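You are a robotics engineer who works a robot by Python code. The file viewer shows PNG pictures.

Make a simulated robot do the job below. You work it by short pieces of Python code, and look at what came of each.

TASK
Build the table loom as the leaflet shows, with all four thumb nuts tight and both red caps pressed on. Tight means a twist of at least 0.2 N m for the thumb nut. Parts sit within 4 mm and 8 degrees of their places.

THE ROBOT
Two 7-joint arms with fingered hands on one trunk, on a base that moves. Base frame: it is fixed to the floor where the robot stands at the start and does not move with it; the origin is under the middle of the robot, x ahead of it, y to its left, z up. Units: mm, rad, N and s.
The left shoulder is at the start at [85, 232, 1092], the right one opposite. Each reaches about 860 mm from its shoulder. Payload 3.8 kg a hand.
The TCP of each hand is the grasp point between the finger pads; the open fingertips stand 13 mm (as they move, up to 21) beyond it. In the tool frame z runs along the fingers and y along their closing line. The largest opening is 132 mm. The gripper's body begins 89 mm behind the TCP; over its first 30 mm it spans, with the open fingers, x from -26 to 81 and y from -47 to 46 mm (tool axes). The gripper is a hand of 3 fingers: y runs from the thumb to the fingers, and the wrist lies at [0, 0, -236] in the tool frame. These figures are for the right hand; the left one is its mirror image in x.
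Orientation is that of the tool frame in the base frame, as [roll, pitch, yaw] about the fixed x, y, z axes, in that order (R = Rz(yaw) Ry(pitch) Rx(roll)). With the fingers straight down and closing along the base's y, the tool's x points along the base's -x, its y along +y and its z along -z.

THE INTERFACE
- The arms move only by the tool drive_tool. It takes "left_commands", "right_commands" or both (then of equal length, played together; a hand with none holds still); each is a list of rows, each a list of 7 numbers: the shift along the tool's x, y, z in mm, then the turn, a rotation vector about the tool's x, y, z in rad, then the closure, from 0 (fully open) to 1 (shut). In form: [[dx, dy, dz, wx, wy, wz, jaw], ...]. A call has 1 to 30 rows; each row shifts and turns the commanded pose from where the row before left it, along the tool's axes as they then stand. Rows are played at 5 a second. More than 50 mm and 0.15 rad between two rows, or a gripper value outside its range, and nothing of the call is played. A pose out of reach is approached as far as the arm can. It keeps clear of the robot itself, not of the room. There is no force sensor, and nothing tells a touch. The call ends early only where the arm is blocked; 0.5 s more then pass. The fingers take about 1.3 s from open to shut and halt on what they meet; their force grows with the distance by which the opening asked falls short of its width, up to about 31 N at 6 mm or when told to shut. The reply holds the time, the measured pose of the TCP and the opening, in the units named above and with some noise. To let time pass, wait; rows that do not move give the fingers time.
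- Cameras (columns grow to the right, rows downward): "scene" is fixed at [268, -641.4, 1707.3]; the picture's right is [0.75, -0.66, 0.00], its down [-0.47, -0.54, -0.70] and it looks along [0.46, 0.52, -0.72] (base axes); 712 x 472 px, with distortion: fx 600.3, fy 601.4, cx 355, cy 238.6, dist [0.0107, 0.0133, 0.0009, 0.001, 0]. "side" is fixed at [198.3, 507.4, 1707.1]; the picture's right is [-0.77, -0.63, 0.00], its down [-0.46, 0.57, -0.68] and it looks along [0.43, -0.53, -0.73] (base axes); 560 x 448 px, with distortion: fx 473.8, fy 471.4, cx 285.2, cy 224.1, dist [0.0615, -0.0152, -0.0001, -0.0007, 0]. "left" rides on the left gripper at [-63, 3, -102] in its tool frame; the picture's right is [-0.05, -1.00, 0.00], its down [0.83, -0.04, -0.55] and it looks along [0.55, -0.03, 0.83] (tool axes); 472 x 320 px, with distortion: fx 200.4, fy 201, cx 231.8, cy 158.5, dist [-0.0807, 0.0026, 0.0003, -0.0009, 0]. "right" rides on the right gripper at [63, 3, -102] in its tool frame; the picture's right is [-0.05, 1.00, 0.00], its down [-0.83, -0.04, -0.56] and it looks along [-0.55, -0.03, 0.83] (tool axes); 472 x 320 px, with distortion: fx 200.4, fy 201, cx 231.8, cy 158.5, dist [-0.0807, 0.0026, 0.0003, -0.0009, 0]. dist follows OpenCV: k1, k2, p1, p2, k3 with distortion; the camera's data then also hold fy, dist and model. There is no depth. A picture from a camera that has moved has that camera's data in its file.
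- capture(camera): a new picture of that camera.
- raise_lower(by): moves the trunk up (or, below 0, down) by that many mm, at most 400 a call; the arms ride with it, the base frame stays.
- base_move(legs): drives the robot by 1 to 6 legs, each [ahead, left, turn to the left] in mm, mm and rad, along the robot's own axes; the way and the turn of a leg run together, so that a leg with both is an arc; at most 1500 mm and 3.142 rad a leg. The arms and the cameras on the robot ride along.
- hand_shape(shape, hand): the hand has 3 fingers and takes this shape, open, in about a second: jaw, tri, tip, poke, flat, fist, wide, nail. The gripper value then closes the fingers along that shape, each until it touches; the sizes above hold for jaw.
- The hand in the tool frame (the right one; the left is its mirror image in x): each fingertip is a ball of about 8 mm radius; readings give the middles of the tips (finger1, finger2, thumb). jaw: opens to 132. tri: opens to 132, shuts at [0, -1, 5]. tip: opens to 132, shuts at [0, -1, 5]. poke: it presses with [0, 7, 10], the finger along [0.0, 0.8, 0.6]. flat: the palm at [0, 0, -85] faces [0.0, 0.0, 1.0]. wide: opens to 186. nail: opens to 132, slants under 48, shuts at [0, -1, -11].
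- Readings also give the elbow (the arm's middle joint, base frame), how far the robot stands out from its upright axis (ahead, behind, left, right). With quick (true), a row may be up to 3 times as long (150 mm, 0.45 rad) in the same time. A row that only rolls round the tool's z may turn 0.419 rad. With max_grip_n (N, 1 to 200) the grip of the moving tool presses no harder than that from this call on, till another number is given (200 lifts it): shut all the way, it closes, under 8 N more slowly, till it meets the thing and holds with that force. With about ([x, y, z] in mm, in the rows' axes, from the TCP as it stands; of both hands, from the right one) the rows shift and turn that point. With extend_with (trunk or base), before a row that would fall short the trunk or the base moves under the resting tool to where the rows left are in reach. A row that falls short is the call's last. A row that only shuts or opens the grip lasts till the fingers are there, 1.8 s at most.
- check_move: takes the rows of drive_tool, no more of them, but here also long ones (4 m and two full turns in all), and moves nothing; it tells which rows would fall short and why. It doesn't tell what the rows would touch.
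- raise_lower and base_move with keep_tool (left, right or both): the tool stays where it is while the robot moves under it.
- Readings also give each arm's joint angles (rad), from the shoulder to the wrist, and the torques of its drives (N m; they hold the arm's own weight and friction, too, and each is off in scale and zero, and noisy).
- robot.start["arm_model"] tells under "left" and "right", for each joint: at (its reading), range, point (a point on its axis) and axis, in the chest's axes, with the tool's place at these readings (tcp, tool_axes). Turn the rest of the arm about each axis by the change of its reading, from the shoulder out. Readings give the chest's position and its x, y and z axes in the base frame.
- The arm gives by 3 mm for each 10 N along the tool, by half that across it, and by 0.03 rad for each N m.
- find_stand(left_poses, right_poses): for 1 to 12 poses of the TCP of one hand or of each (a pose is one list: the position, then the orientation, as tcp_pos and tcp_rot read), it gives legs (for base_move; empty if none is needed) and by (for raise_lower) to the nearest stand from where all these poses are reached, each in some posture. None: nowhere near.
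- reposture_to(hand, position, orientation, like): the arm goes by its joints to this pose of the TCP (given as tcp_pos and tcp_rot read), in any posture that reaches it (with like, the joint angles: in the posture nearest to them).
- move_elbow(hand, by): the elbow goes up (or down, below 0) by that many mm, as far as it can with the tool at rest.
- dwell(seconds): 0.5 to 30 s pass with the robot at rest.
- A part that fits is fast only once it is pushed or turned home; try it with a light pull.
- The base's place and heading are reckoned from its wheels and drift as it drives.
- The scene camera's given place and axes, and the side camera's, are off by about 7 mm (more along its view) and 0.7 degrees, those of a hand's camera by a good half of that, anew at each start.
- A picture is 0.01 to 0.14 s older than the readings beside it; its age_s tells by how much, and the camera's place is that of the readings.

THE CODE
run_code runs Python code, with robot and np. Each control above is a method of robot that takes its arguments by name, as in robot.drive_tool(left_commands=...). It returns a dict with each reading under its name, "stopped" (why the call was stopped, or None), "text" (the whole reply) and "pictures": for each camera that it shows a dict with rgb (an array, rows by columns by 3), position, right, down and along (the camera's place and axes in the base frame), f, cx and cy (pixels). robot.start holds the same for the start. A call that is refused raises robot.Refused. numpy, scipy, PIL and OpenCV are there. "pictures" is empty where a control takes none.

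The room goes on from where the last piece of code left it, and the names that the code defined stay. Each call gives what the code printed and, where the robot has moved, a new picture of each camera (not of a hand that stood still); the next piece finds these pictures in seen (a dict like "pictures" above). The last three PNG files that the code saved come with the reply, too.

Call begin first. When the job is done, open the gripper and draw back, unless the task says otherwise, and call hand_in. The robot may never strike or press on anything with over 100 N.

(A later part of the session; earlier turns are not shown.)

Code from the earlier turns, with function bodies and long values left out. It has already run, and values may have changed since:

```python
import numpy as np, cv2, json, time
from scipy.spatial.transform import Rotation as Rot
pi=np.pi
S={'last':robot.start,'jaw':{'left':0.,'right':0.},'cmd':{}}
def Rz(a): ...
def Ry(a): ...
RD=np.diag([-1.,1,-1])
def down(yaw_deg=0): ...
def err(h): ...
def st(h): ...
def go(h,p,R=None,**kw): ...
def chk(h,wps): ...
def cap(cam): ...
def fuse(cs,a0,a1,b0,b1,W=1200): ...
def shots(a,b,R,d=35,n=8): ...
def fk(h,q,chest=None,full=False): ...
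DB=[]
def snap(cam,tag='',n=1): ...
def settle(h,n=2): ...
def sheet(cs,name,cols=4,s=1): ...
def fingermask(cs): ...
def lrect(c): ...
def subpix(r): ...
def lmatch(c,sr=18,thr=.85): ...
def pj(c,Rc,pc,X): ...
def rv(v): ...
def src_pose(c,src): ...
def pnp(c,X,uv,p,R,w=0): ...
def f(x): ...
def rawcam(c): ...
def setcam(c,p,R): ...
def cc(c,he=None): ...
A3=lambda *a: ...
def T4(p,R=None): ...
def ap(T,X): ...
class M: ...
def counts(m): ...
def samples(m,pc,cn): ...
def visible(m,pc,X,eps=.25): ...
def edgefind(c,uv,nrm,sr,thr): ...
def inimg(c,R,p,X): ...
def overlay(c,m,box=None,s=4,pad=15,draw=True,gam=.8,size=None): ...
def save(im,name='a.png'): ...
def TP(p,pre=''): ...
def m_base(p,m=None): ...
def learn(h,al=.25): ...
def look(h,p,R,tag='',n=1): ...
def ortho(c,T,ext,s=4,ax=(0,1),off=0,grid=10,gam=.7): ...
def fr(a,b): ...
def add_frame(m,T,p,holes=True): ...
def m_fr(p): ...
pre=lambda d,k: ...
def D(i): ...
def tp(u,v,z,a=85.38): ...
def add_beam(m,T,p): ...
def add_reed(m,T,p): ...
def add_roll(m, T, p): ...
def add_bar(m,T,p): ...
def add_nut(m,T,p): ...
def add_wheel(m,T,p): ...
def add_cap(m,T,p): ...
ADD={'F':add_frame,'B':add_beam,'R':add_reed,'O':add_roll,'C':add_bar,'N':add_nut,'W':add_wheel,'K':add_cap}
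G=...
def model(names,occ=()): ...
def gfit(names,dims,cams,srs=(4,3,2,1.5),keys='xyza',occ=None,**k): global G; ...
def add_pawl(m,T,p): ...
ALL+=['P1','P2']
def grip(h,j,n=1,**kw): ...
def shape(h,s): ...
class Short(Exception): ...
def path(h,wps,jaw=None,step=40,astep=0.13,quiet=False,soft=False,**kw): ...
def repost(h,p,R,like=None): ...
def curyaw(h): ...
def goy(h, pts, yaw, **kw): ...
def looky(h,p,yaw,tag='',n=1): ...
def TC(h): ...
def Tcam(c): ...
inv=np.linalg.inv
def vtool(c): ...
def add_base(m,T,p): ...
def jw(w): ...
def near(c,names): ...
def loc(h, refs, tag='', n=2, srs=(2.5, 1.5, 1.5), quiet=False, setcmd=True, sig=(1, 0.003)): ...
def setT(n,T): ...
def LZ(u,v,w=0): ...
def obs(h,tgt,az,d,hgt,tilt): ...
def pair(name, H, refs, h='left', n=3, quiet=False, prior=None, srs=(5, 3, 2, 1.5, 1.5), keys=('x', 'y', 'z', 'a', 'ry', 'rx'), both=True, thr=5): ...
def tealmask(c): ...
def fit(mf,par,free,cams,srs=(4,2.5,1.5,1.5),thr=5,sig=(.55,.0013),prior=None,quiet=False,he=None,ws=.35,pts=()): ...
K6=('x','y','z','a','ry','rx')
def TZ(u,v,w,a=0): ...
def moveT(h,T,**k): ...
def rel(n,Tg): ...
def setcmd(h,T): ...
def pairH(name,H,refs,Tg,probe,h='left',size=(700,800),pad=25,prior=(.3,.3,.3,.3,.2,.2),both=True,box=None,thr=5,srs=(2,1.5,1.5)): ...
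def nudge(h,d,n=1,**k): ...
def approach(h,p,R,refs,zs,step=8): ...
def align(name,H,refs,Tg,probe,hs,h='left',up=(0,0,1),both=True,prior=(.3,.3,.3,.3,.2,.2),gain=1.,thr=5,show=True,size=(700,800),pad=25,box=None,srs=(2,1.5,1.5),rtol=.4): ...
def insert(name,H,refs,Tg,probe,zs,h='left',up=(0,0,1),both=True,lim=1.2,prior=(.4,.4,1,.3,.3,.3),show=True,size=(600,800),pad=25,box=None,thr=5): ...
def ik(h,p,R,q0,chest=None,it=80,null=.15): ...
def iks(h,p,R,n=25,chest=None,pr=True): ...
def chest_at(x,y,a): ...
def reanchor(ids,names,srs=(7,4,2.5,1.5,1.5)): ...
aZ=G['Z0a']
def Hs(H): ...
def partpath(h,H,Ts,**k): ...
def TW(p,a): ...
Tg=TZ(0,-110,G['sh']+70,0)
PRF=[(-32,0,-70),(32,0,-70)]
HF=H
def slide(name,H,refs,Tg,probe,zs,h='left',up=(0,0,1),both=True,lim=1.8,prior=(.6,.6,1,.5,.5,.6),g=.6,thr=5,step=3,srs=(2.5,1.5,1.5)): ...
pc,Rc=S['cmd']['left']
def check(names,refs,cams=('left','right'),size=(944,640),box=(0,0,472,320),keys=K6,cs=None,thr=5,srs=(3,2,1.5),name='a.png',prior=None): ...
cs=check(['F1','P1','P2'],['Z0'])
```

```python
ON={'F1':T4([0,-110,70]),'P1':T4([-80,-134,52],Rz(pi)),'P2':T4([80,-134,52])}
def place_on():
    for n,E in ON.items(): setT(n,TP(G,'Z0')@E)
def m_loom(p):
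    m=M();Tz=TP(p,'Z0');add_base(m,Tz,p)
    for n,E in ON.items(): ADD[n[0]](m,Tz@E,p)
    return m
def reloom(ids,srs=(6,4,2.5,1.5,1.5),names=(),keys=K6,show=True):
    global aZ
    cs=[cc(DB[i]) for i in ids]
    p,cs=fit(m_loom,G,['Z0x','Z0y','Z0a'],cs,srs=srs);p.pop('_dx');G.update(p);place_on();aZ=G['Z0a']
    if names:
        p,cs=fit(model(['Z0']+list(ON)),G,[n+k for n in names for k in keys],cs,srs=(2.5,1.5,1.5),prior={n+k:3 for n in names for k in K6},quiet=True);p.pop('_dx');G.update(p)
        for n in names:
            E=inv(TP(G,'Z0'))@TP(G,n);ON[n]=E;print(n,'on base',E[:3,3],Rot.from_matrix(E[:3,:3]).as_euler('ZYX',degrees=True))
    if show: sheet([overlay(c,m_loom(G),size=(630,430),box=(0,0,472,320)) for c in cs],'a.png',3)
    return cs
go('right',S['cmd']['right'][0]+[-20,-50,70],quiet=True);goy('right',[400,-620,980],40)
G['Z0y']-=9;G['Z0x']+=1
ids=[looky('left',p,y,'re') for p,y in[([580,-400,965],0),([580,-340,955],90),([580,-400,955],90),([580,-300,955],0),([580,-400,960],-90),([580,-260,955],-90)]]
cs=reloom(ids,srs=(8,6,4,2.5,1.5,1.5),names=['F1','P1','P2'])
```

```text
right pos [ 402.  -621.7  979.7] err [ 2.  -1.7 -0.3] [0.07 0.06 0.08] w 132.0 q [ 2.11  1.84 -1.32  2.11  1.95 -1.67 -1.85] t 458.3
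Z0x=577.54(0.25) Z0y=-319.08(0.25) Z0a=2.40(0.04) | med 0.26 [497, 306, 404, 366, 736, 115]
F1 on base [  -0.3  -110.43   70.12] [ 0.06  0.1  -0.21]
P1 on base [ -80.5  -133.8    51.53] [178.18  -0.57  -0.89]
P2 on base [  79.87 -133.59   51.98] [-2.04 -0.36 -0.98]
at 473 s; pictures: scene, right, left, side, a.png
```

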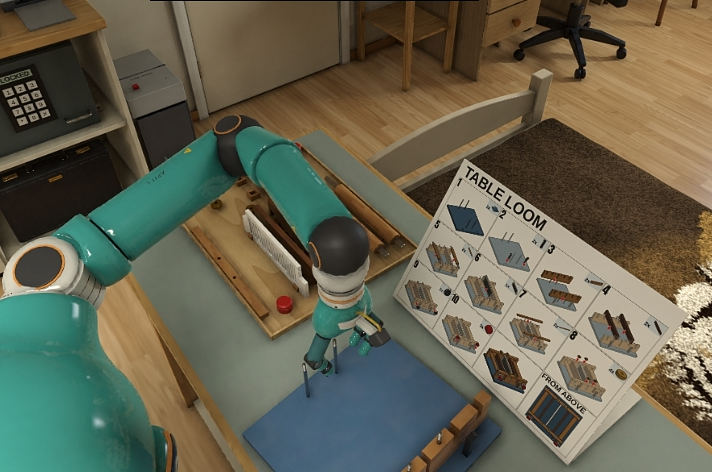

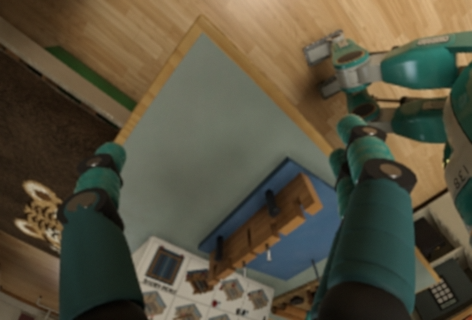

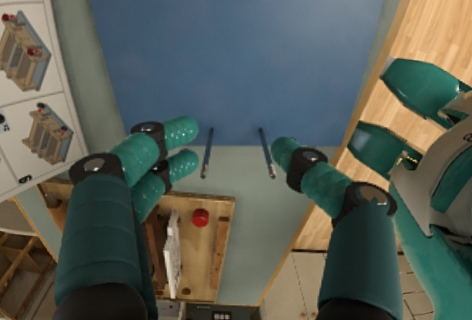

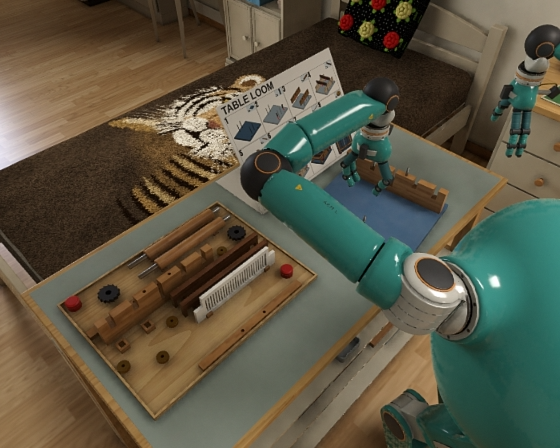

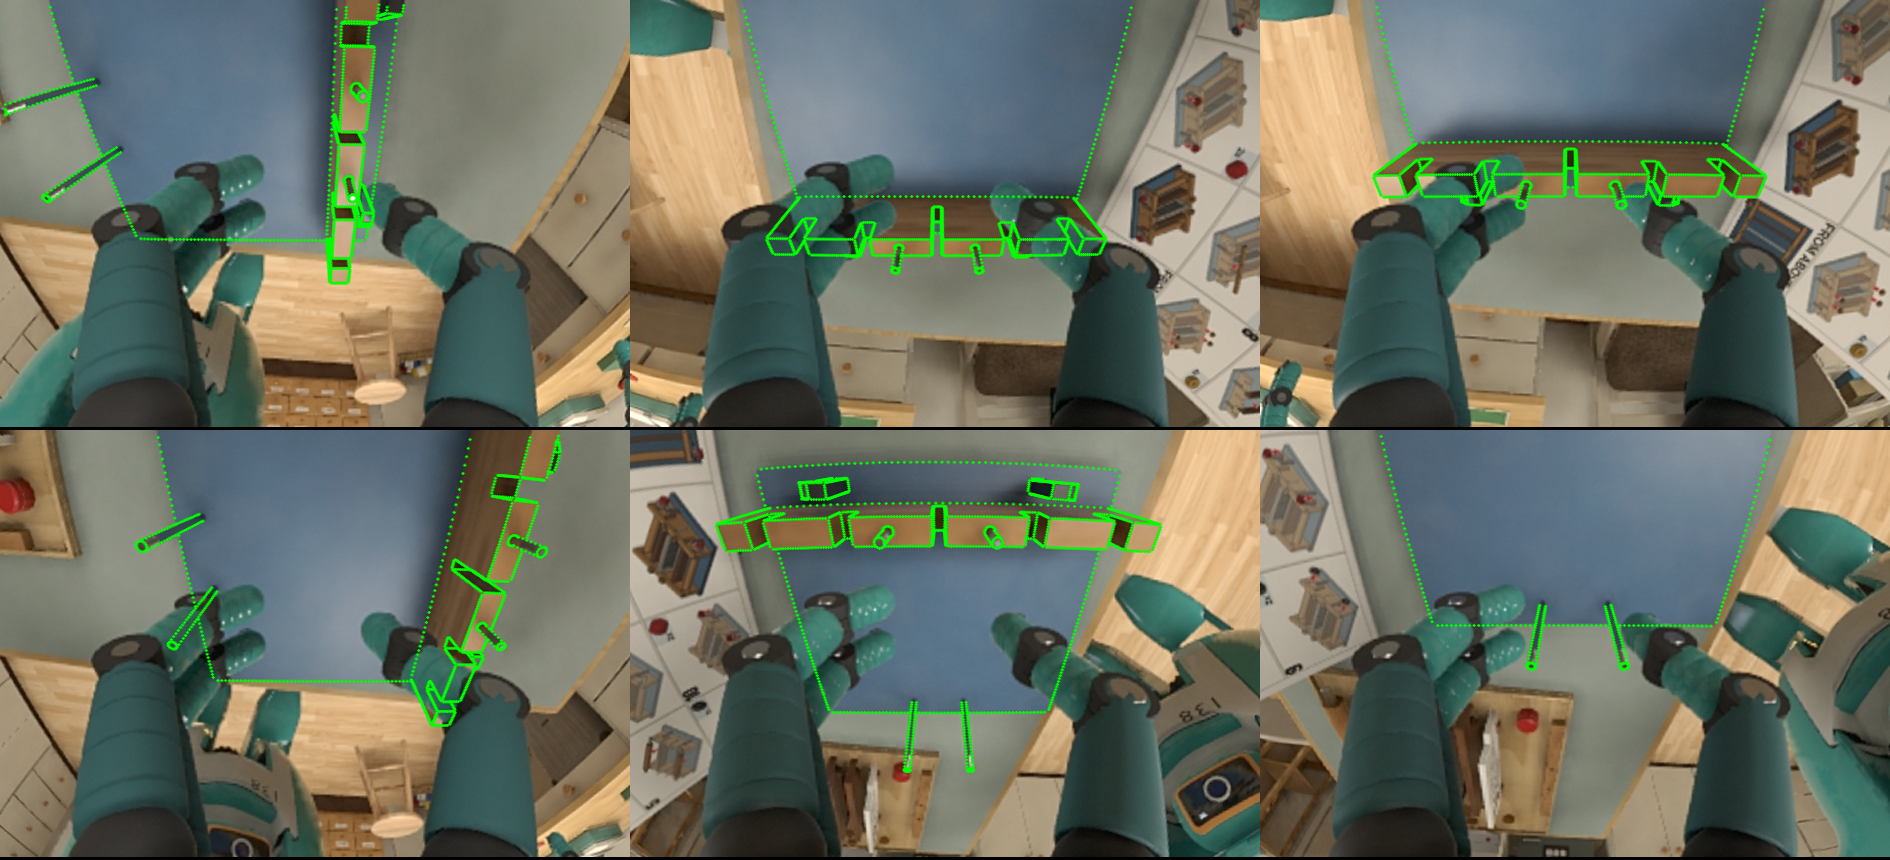

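```python
goy('left',[[660,-100,960],[760,150,950],ap(TP(G,'F2'),[22,0,55])],G['F2a'])
grip('left',jw(30),2)
REFT=['F2','R1','B1','B2','C2','N3','O1','O2','W1']
c,T=approach('left',ap(TP(G,'F2'),[22,0,-10]),down(G['F2a']),REFT,[45,28,12,0]);st('left')
H0=inv(T)@TP(G,'F2');print(Hs(H0))
r=grip('left',1,3,max_grip_n=8);print(r['left_gripper_width'],r['left_fingertips'])
r=grip('left',1,3,max_grip_n=25);print(r['left_gripper_width'],r['left_fingertips'])
REFT.remove('F2');ALL.remove('F2')
cs,T,H=pair('F2',H0,REFT,both=False);print(Hs(H))
save(overlay(cs[0],model(['F2'])(G),box=(0,0,472,320),s=3))
```

```text
left pos [798.7 224.5 934.8] err [ 1.25 -3.08  2.5 ] [-0.02 -0.26  0.09] w 44.9 q [ 1.73  1.79 -1.28  1.28 -1.32  1.59  0.2 ] t 478.0
45 off [ 0.53 -0.31  1.86] [ 0.15 -0.37 -0.03]
28 off [-0.23 -0.78 -0.09] [0.11 0.36 0.04]
12 off [ 0.22  0.16 -0.87] [-0.24 -0.02  0.02]
0 off [ 0.76 -0.35  0.01] [-0.24  0.03  0.08]
left pos [798.4 227.4 867.9] err [0.49 0.03 0.6 ] [-0.28  0.06 -0.02] w 30.2 q [ 1.6   1.78 -1.33  1.32 -1.29  1.41  0.2 ] t 483.8
[21.75  0.82 -9.9  -0.01 -0.24 -0.08]
14.2 [[-11.6, 14.7, 5.0], [11.8, 13.9, 4.7], [0.0, -15.8, 4.2]]
14.0 [[-11.5, 13.4, 5.1], [11.8, 13.9, 4.7], [-0.1, -15.1, 3.0]]
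F2x=797.07(0.09) F2y=205.61(0.16) F2z=876.93(0.23) F2a=85.18(0.04) F2ry=-0.08(0.11) F2rx=0.60(0.39) | med 0.31 [702]
[ 21.81  -0.57 -10.2    0.57  -0.36  -0.08]
at 486 s; pictures: scene, left, side, a.png
```

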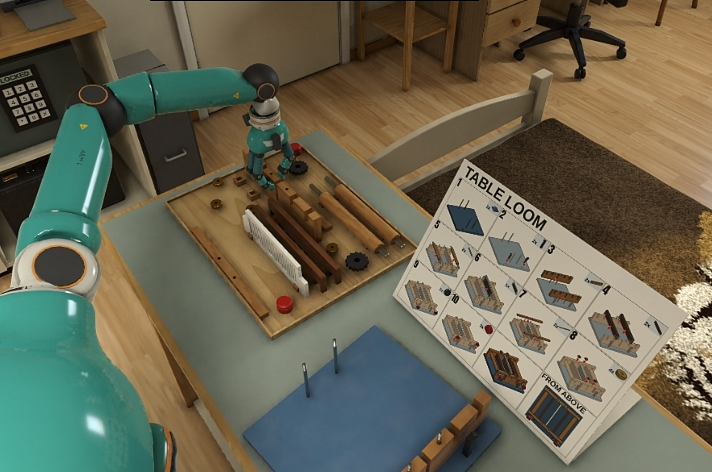

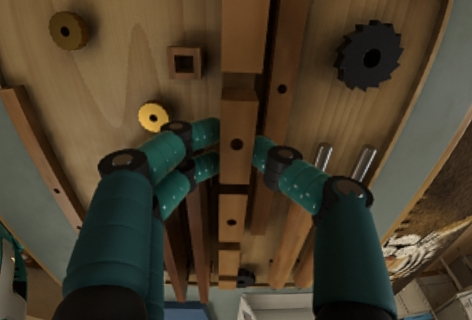

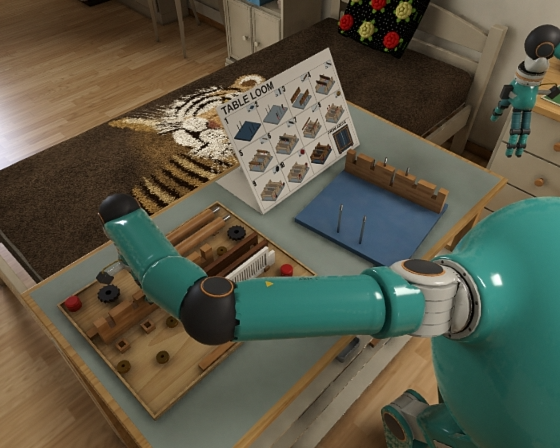

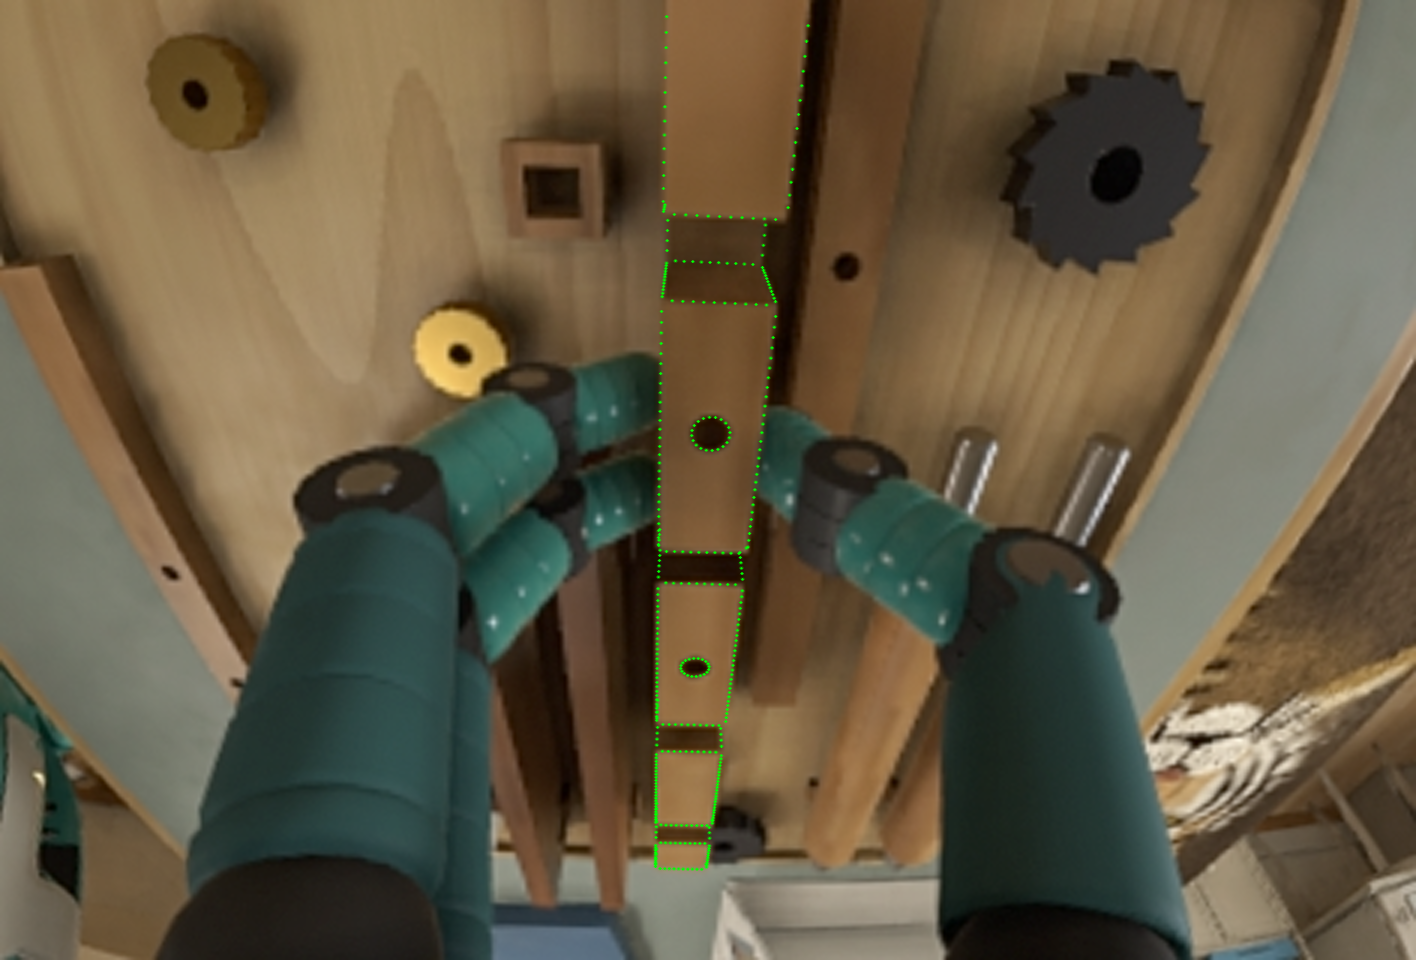

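```python
nudge('left',[0,0,15],5);nudge('left',[0,0,125],6);settle('left')
cs,T,H=pair('F2',H,REFT,both=False,prior=(2,2,2,2,2,2),srs=(3,2,1.5,1.5));print(Hs(H));HF=H
Tg=TZ(0,110,G['sh']+70,0)
partpath('left',HF,[TW([740,130,1020],85),TW([650,-80,1020],30),T4([0,0,25])@Tg],step=30,astep=.09)
goy('right',[470,-420,990],55)
p,R=obs('right',LZ(0,110),57,155,105,25);chk('right',[(p,R)]);go('right',p,R);settle('right');settle('left')
REFZ=['Z0','F1']
cs,T,H=pair('F2',HF,REFZ,prior=(1,1,1,1,1,1),srs=(3,2,1.5,1.5));print(Hs(H));HF=H
sheet([overlay(c,model(['F2']+REFZ)(G),size=(944,640),box=(0,0,472,320)) for c in cs],'a.png',2)
```

```text
F2x=797.92(0.16) F2y=203.75(0.21) F2z=1017.46(0.29) F2a=85.41(0.05) F2ry=-2.23(0.11) F2rx=0.40(0.38) | med 0.34 [814]
[22.4  -0.55 -9.19  0.34 -2.35  0.06]
left pos [ 594.7 -207.9 1002.3] err [-0.2  -0.11  1.6 ] [-0.09  0.05 -0.06] w 14.0 q [ 2.09  1.07 -1.08  1.91 -1.22  1.77  0.2 ] t 494.4
right pos [ 470.6 -419.   990.8] err [0.6 1.  0.8] [ 0.21 -0.1  -0.13] w 132.0 q [ 2.27  1.24 -1.33  2.14  2.   -1.59 -1.47] t 496.1
every row is in reach
right fingertips at the last pose, as now bent (base frame): [[422.0, -307.0, 914.0], [434.0, -289.0, 925.0], [553.0, -379.0, 920.0]]
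right pos [ 487.9 -339.5  924.9] err [-0.61 -0.33  0.9 ] [-0.21  0.03  0.12] w 132.0 q [ 2.06  1.28 -1.31  2.36  1.72 -1.06 -1.36] t 497.4
F2x=571.26(0.15) F2y=-209.89(0.16) F2z=1012.59(0.14) F2a=2.75(0.05) F2ry=-0.60(0.06) F2rx=-0.60(0.28) | med 0.23 [535, 617]
[22.25 -1.03 -9.31 -0.01 -3.2   0.42]
at 498 s; pictures: scene, right, left, side, a.png
```

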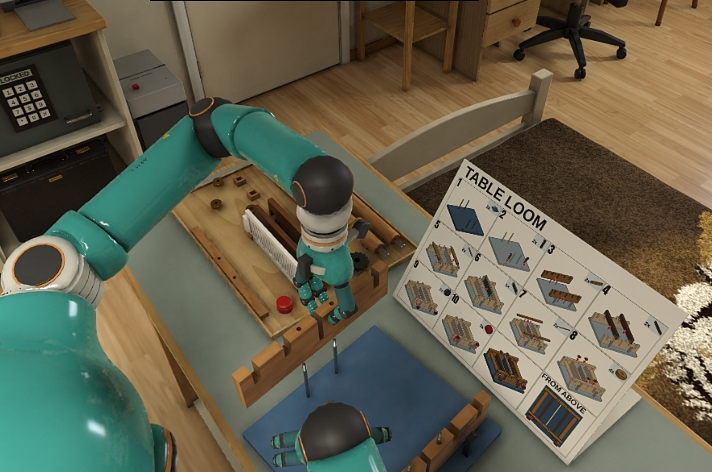

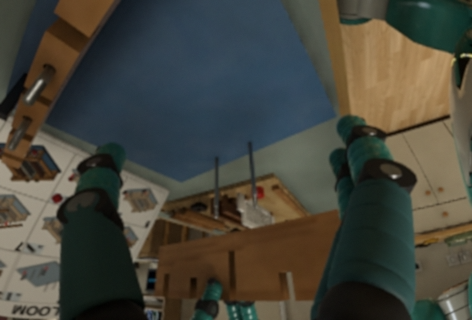

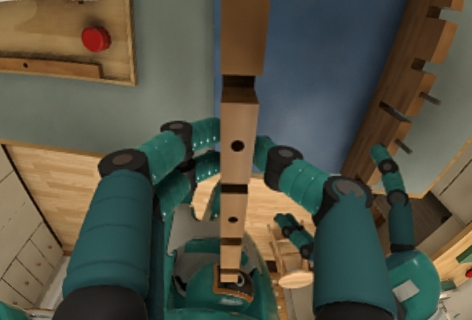

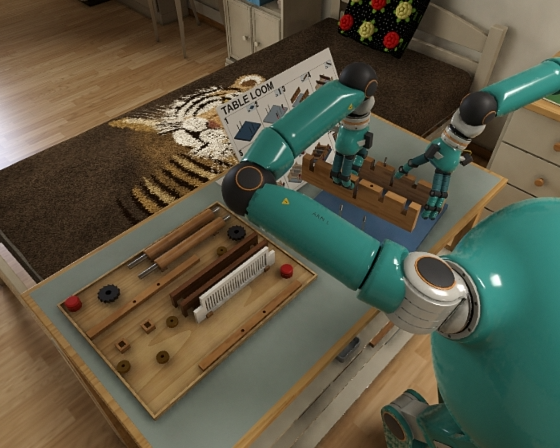

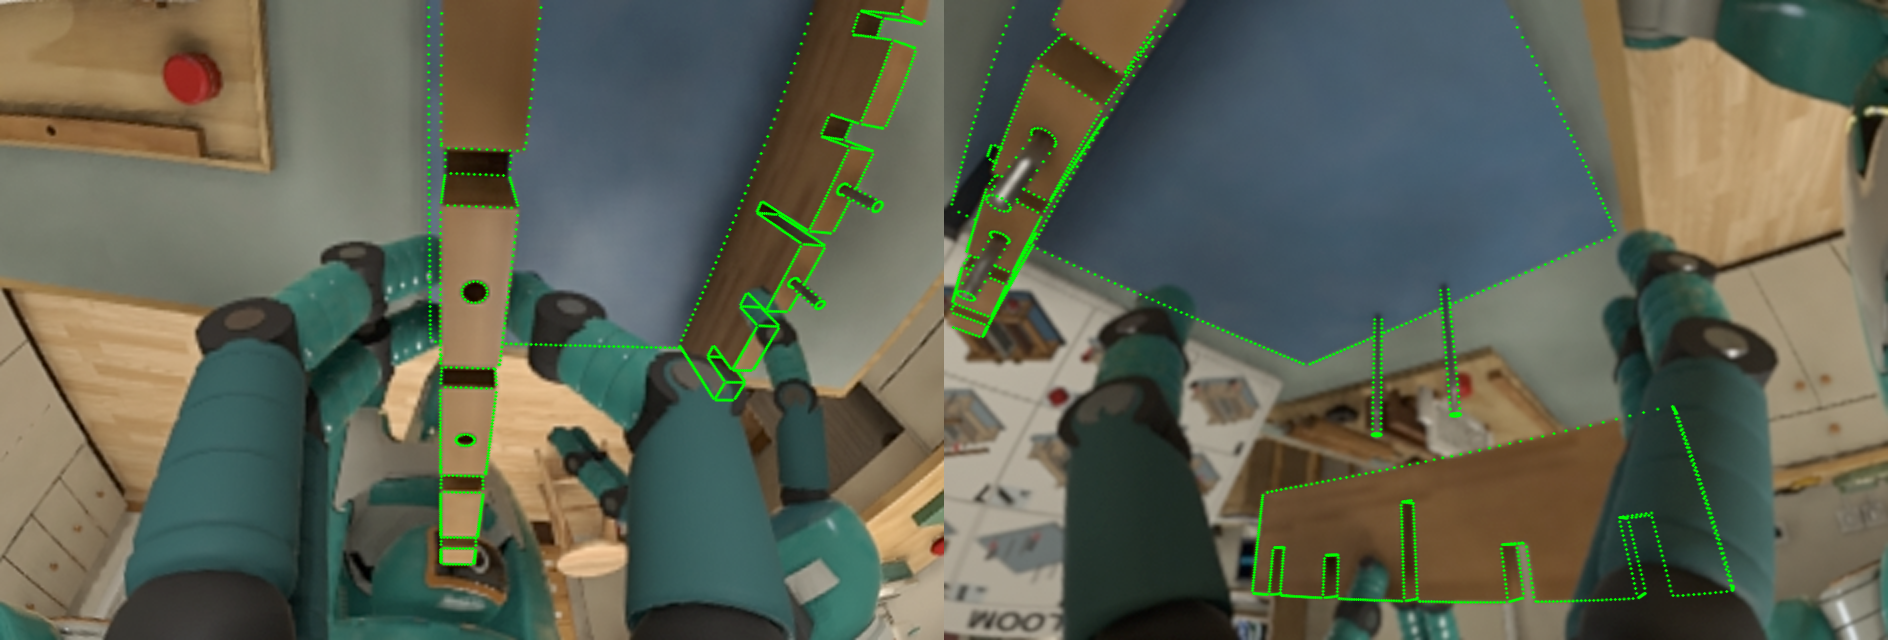

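```python
grip('left',1,2,max_grip_n=200);setcmd('left',T)
pc=(T4([0,0,30])@Tg)[:3,3]
partpath('left',HF,[TW(pc+[30,50,0],aZ),TW(pc+[35,60,0],42)],step=20,astep=.09);settle('left')
cs,T,H=pair('F2',HF,REFZ,prior=(1,1,1,1,1,1),srs=(3,2,1.5,1.5));print(Hs(H));HF=H
sheet([overlay(c,model(['F2']+REFZ)(G),size=(944,640),box=(0,0,472,320)) for c in cs],'a.png',2)
```

```text
left pos [ 624.5 -132.1 1007.1] err [1.03 1.91 1.83] [ 0.27 -0.06  0.1 ] w 13.9 q [ 2.06  1.33 -1.1   1.98 -1.18  1.74  0.7 ] t 501.4
F2x=608.07(0.16) F2y=-150.35(0.19) F2z=1015.79(0.18) F2a=42.42(0.04) F2ry=0.17(0.08) F2rx=0.71(0.20) | med 0.24 [507, 616]
[22.31 -1.52 -9.37  0.5  -2.76  0.8 ]
at 502 s; pictures: scene, left, side, a.png
```

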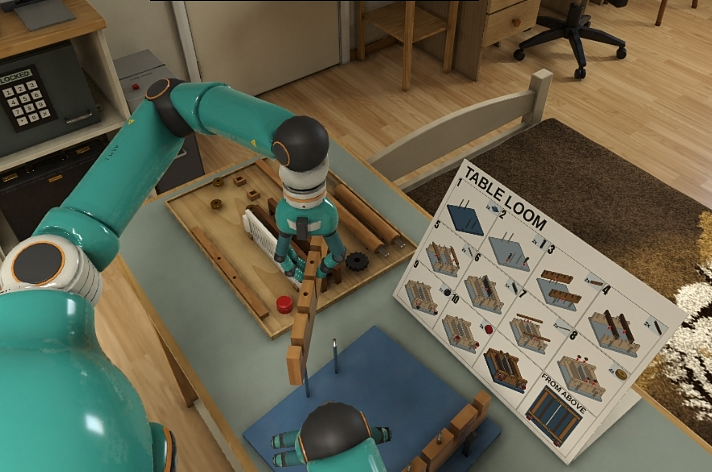

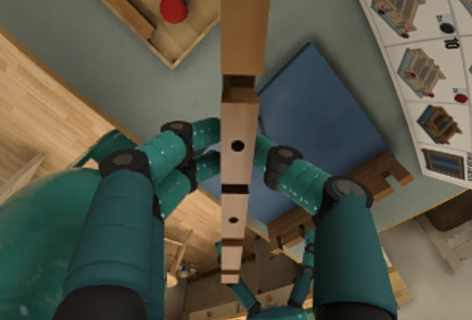

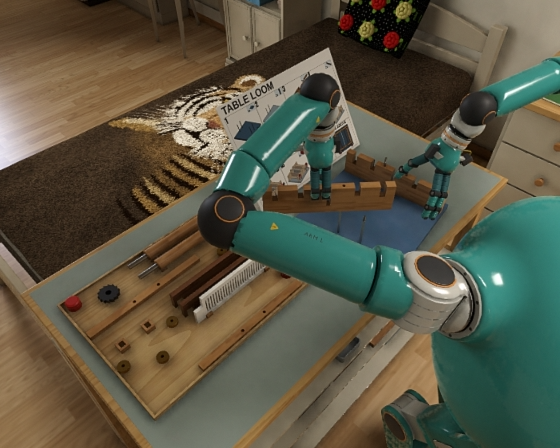

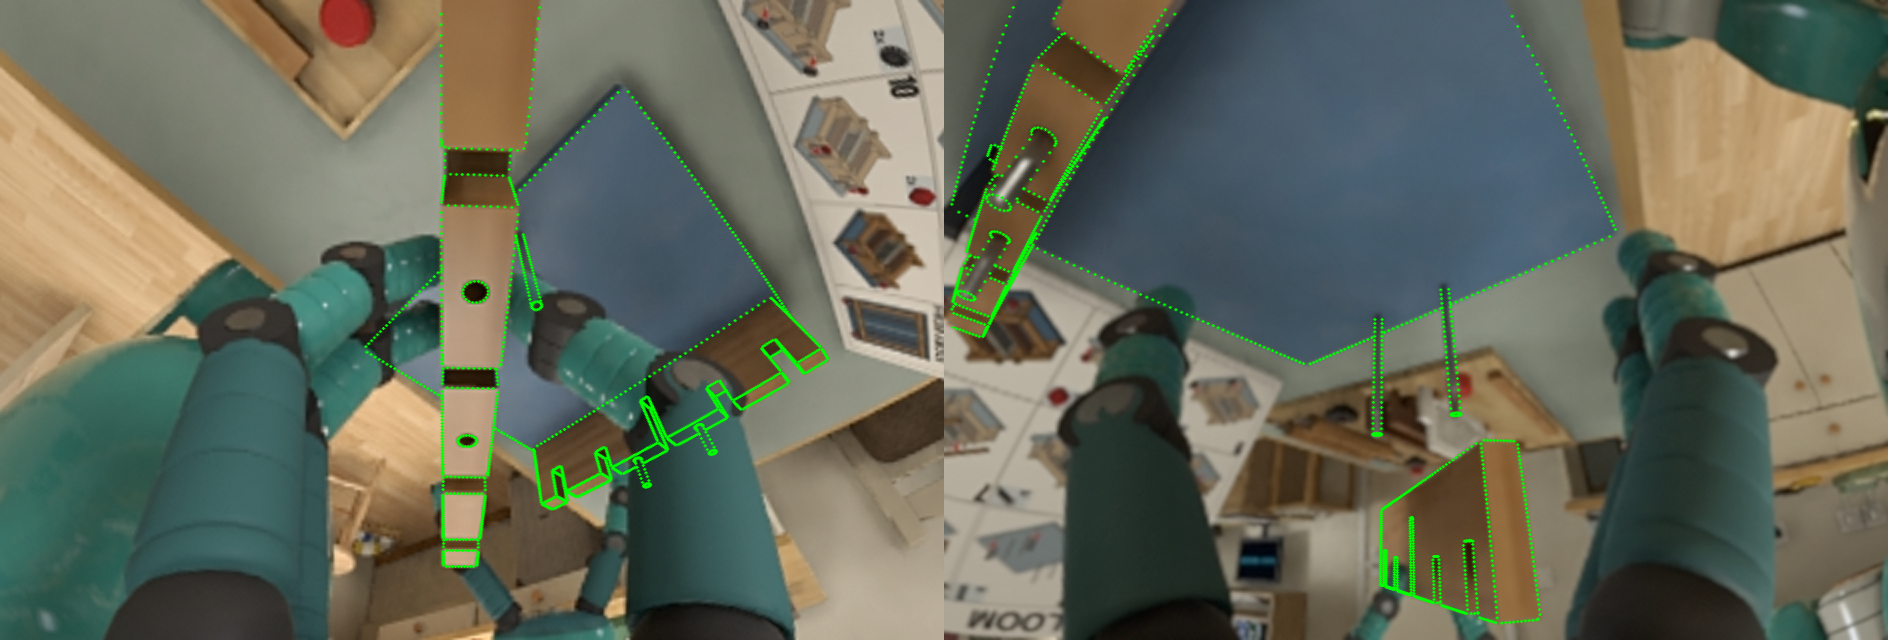

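```python
setcmd('left',T)
partpath('left',HF,[TW(pc+[20,30,0],aZ),T4([0,0,22])@Tg],step=20,astep=.09)
PR=(.6,.6,.6,.5,.5,.15)
cs,T,H=align('F2',HF,REFZ,Tg,PRF,[17,12,8],prior=PR,show=False);print(Hs(H));HF=H
cs,T,H=align('F2',HF,REFZ,Tg,PRF,[5,2.5],prior=PR,show=False,gain=.7);print(Hs(H))
sheet([overlay(cs[0],model(['F2','Z0'])(G),size=(900,800),box=(170,20,320,220)),overlay(cs[1],model(['F2','Z0'])(G),size=(900,800),box=(150,150,310,300))],'a.png',2)
```

```text
left pos [ 596.3 -205.2  999.3] err [1.58 1.95 1.95] [-0.64  0.04  0.03] w 13.8 q [ 2.12  1.1  -1.1   1.92 -1.2   1.76  0.18] t 504.3
17 err [[1.27, 1.06, 0.08], [1.27, 1.17, 0.36]] rot [-0.71 -0.25  0.09]
12 err [[-0.27, -0.61, -0.62], [-0.27, -0.53, -0.35]] rot [ 0.1  -0.25  0.08]
8 err [[-0.12, -0.7, -0.25], [-0.12, -0.64, 0.05]] rot [ 0.09 -0.27  0.06]
[22.29 -1.58 -9.3   0.47 -3.01  0.86]
5 err [[0.13, 0.31, 0.15], [0.13, 0.36, 0.08]] rot [0.46 0.06 0.05]
2.5 err [[-0.21, -0.21, -0.04], [-0.21, -0.17, 0.11]] rot [ 0.34 -0.13  0.04]
[22.26 -1.56 -9.37  0.39 -3.13  0.85]
at 509 s; pictures: scene, left, side, a.png
```

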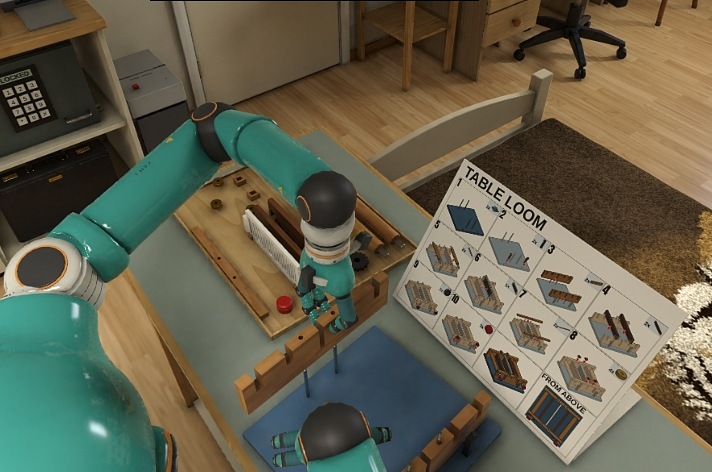

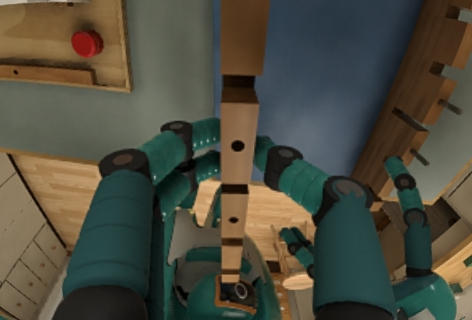

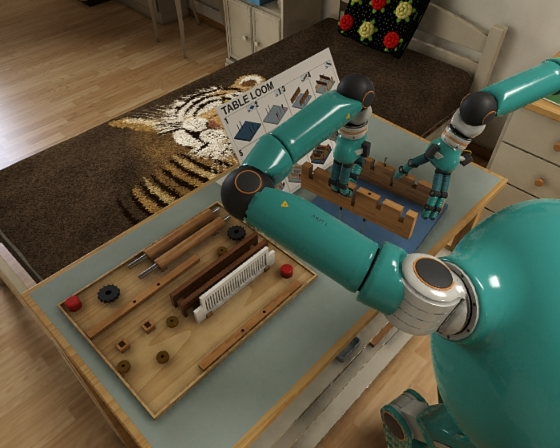

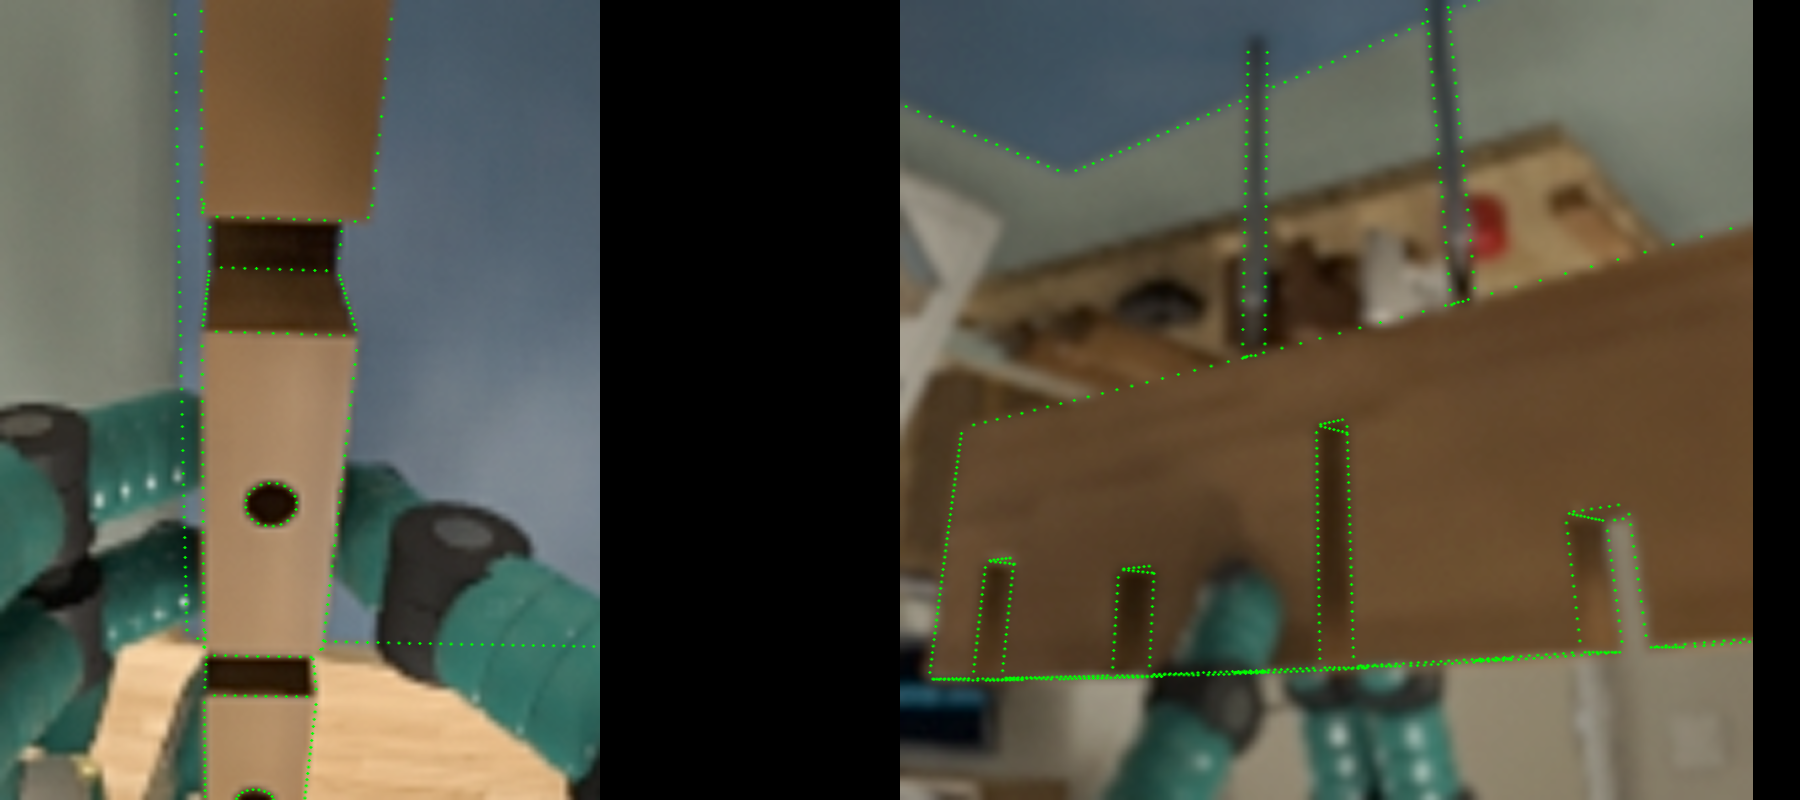

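```python
PR=(.6,.6,1,.5,.8,.4)
cs,T,H=slide('F2',HF,REFZ,Tg,PRF,[0.5,-2,-4.5,-8,-13,-19,-26,-33,-40,-48,-56,-64,-72,-80,-88,-94,-97,-99],prior=PR,lim=1.7);print(Hs(H))
sheet([overlay(c,model(['F2','Z0'])(G),size=(944,640),box=(0,0,472,320)) for c in cs],'a.png',2)
```

```text
0.5 err [[0.6, 0.3, 0.1], [0.6, 0.3, 0.1]] rot [ 0.2 -0.1  0. ] slip [-0.   0.  -0.1] tq [15.02, 3.9, 6.1] cam2 [ 428.9 -421.9  992.6]
-2 err [[-0.9, 0.1, -0.3], [-0.9, 0.1, -0.1]] rot [ 0.1 -0.2  0.1] slip [-0.  0.  0.] tq [14.97, 3.19, 5.84] cam2 [ 428.8 -421.8  992.5]
-4.5 err [[-0.3, 0.6, -0.5], [-0.3, 0.7, -0.5]] rot [ 0.1 -0.   0.1] slip [0.1 0.  0.1] tq [15.14, 4.09, 5.92] cam2 [ 428.8 -421.9  992.6]
-8 err [[0.6, 0.2, -0.2], [0.6, 0.3, -0.2]] rot [0.3 0.  0.1] slip [0.2 0.  0.4] tq [14.76, 3.48, 6.3] cam2 [ 428.8 -421.9  992.6]
-13 err [[0.2, -0.8, -0.7], [0.2, -0.8, -0.5]] rot [ 0.3 -0.1  0.1] slip [0.  0.  0.1] tq [14.94, 3.36, 6.01] cam2 [ 428.9 -421.9  992.4]
-19 err [[-0.2, 0.5, -0.2], [-0.2, 0.6, -0.4]] rot [0.6 0.2 0.1] slip [ 0.  -0.1  0. ] tq [15.69, 3.33, 6.13] cam2 [ 429.  -421.8  992.5]
-26 err [[-0.0, 0.4, 0.1], [-0.0, 0.5, -0.0]] rot [0.6 0.1 0.1] slip [-0.  -0.1 -0.1] tq [15.22, 3.74, 5.8] cam2 [ 428.9 -421.9  992.5]
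-33 err [[0.4, 0.2, 0.4], [0.4, 0.3, 0.3]] rot [0.7 0.1 0.1] slip [-0.  -0.1 -0. ] tq [14.89, 3.68, 6.04] cam2 [ 428.9 -421.9  992.5]
-40 err [[0.3, -0.3, 0.3], [0.3, -0.2, 0.4]] rot [ 0.7 -0.1  0.1] slip [-0.1 -0.1 -0.2] tq [15.74, 4.14, 6.1] cam2 [ 429.  -421.8  992.4]
-48 err [[0.4, -0.4, 0.7], [0.4, -0.3, 0.8]] rot [ 0.7 -0.1  0.1] slip [-0.2 -0.1 -0.3] tq [15.43, 3.66, 6.06] cam2 [ 429.  -421.9  992.5]
-56 err [[0.2, -0.1, 0.2], [0.2, 0.0, 0.4]] rot [ 0.6 -0.2  0.1] slip [-0.2 -0.  -0.3] tq [15.13, 4.33, 6.47] cam2 [ 429.  -421.9  992.3]
-64 err [[-0.0, 0.1, 0.2], [-0.0, 0.1, 0.5]] rot [ 0.6 -0.3  0.1] slip [-0.2 -0.  -0.2] tq [14.58, 4.44, 6.02] cam2 [ 429.  -421.9  992.5]
-72 err [[0.2, -0.2, 0.0], [0.2, -0.1, 0.3]] rot [ 0.5 -0.3  0.1] slip [-0.2 -0.  -0.2] tq [15.82, 4.44, 6.35] cam2 [ 429.  -421.8  992.4]
-80 err [[0.5, -0.8, -0.9], [0.4, -0.8, -0.2]] rot [ 0.1 -0.7  0. ] slip [-0.1 -0.1 -0. ] tq [15.25, 3.67, 6.22] cam2 [ 428.9 -421.7  992.3]
-88 err [[0.4, -0.4, -1.3], [0.4, -0.3, -0.5]] rot [ 0.  -0.8  0.1] slip [ 0.  -0.1  0. ] tq [15.42, 4.63, 5.98] cam2 [ 429.  -421.8  992.4]
-94 err [[0.2, 0.2, -0.5], [0.2, 0.3, 0.4]] rot [ 0.2 -0.8  0.1] slip [ 0.  -0.1  0. ] tq [14.66, 4.58, 5.97] cam2 [ 428.9 -421.8  992.5]
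-97 err [[-0.6, -0.3, 0.3], [-0.6, -0.1, 0.5]] rot [ 0.  -0.1  0.2] slip [-0.3 -0.1 -0.3] tq [14.28, 3.9, 5.67] cam2 [ 429.2 -421.7  992.4]
-99 err [[-0.5, -0.4, 2.1], [-0.5, -0.2, 2.2]] rot [ 0.1 -0.1  0.2] slip [-0.2 -0.1 -0.5] tq [12.94, 3.91, 4.95] cam2 [ 428.7 -421.7  992.4]
held up
[22.04 -1.66 -9.81  0.54 -2.88  1.1 ]
at 529 s; pictures: scene, left, side, a.png
```

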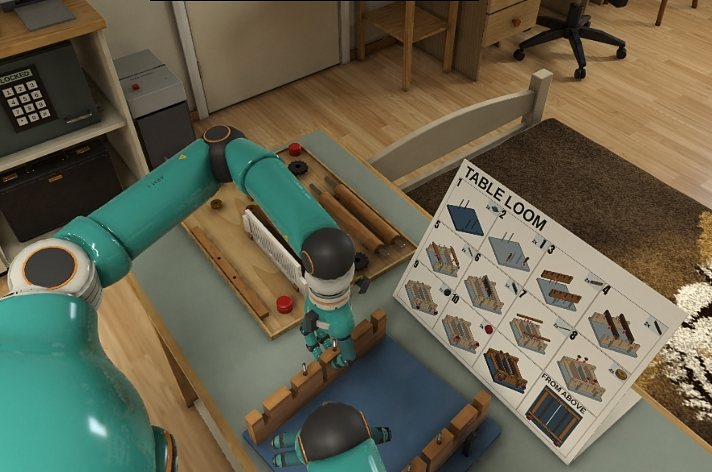

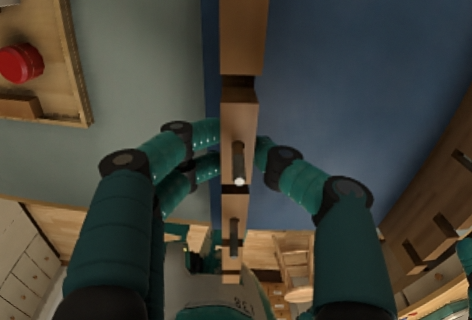

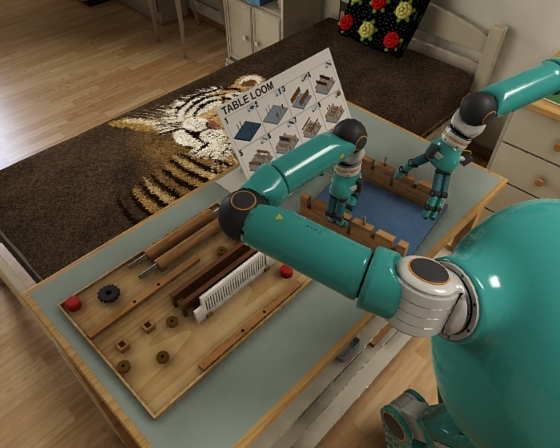

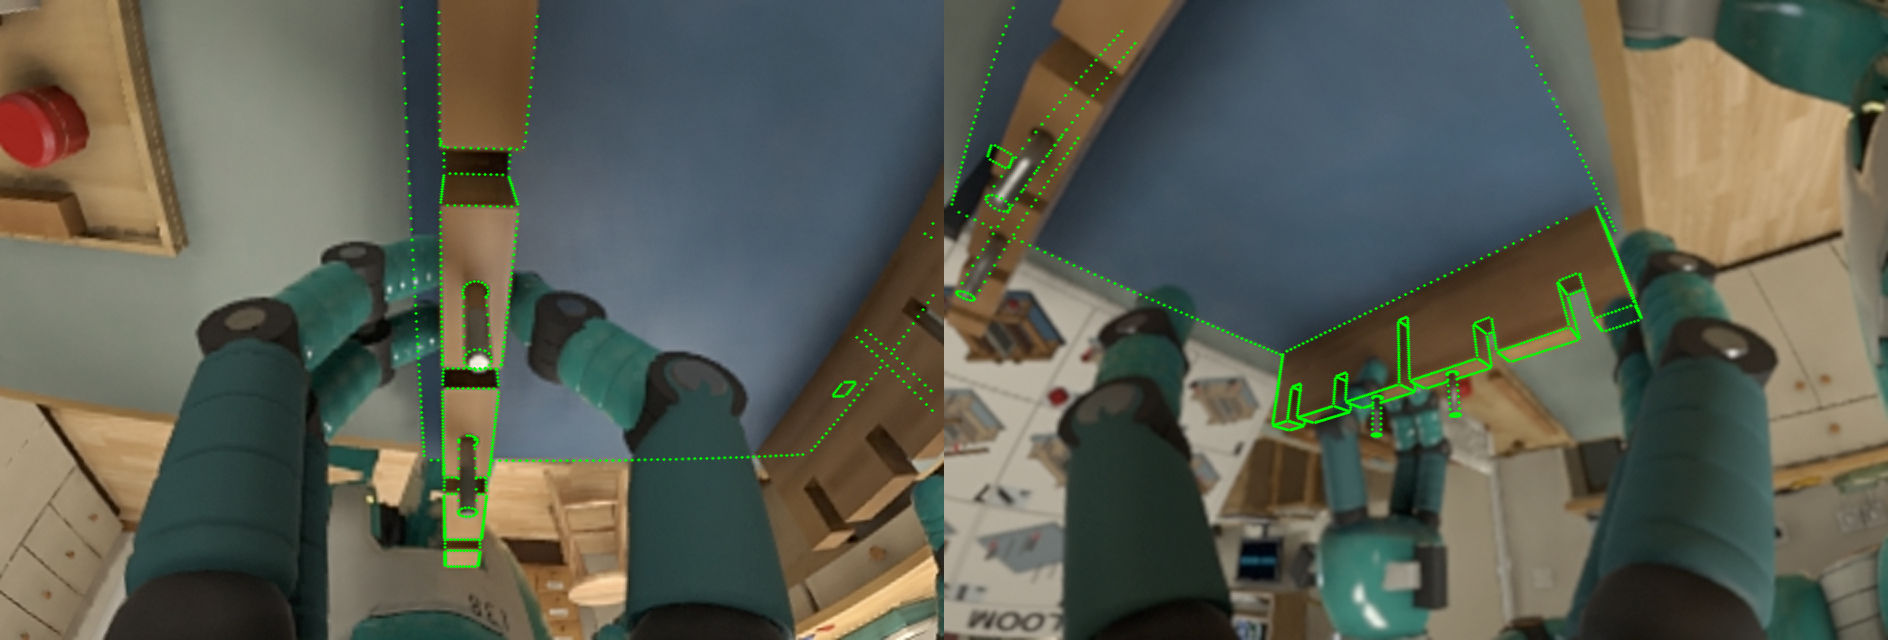

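```python
moveT('left',T4([0,0,-96.6])@Tg@inv(HF),quiet=True)
grip('left',jw(22),2);grip('left',jw(40),2)
nudge('left',[0,0,80],5)
go('right',S['cmd']['right'][0]+[0,-10,60],quiet=True);goy('right',[400,-620,980],40)
ON['F2']=T4([0,110,70]);ALL.append('F2')
ids=[looky('left',p,y,'re') for p,y in[([580,-310,955],0),([580,-340,955],90),([580,-230,955],90),([580,-300,955],-90)]]
cs=reloom(ids,srs=(3,2.5,1.5,1.5),names=['F1','F2'])
grip('left',0,1)
goy('left',[[660,-100,960],[790,80,930]],-4.6,quiet=True)
ids=[look('left',p,R,'beam') for p,R in[([800,150,915],down(-4.6)),([800,0,915],down(-4.6)),([790,150,900],Rz(-.08)@Ry(.35)@RD),([780,0,900],Rz(-.08)@Ry(.35)@RD)]]
cs=gfit(['B1','B2','R1','O1','O2','C2'],[],[cc(DB[i]) for i in ids],keys='',srs=(2.5,1.5))
save(np.vstack([ortho(c,TP(G,'B2'),(-140,140,-55,8),5,(0,2),-6,gam=.5) for c in cs]),'b.png')
```

```text
right pos [ 401.5 -621.1  981.2] err [ 1.5 -1.1  1.2] [0.03 0.02 0.14] w 132.0 q [ 2.02  1.83 -1.22  2.11  1.96 -1.68 -1.84] t 535.8
Z0x=577.31(0.30) Z0y=-319.21(0.31) Z0a=2.58(0.04) | med 0.27 [518, 302, 899, 277]
F1 on base [  -0.59 -110.99   70.36] [-0.14  0.11  0.3 ]
F2 on base [ -0.37 109.57  70.07] [ 0.28  0.16 -0.09]
 | med 0.29 [466, 399, 350, 276]
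at 559 s; pictures: scene, right, left, side, a.png, b.png
```

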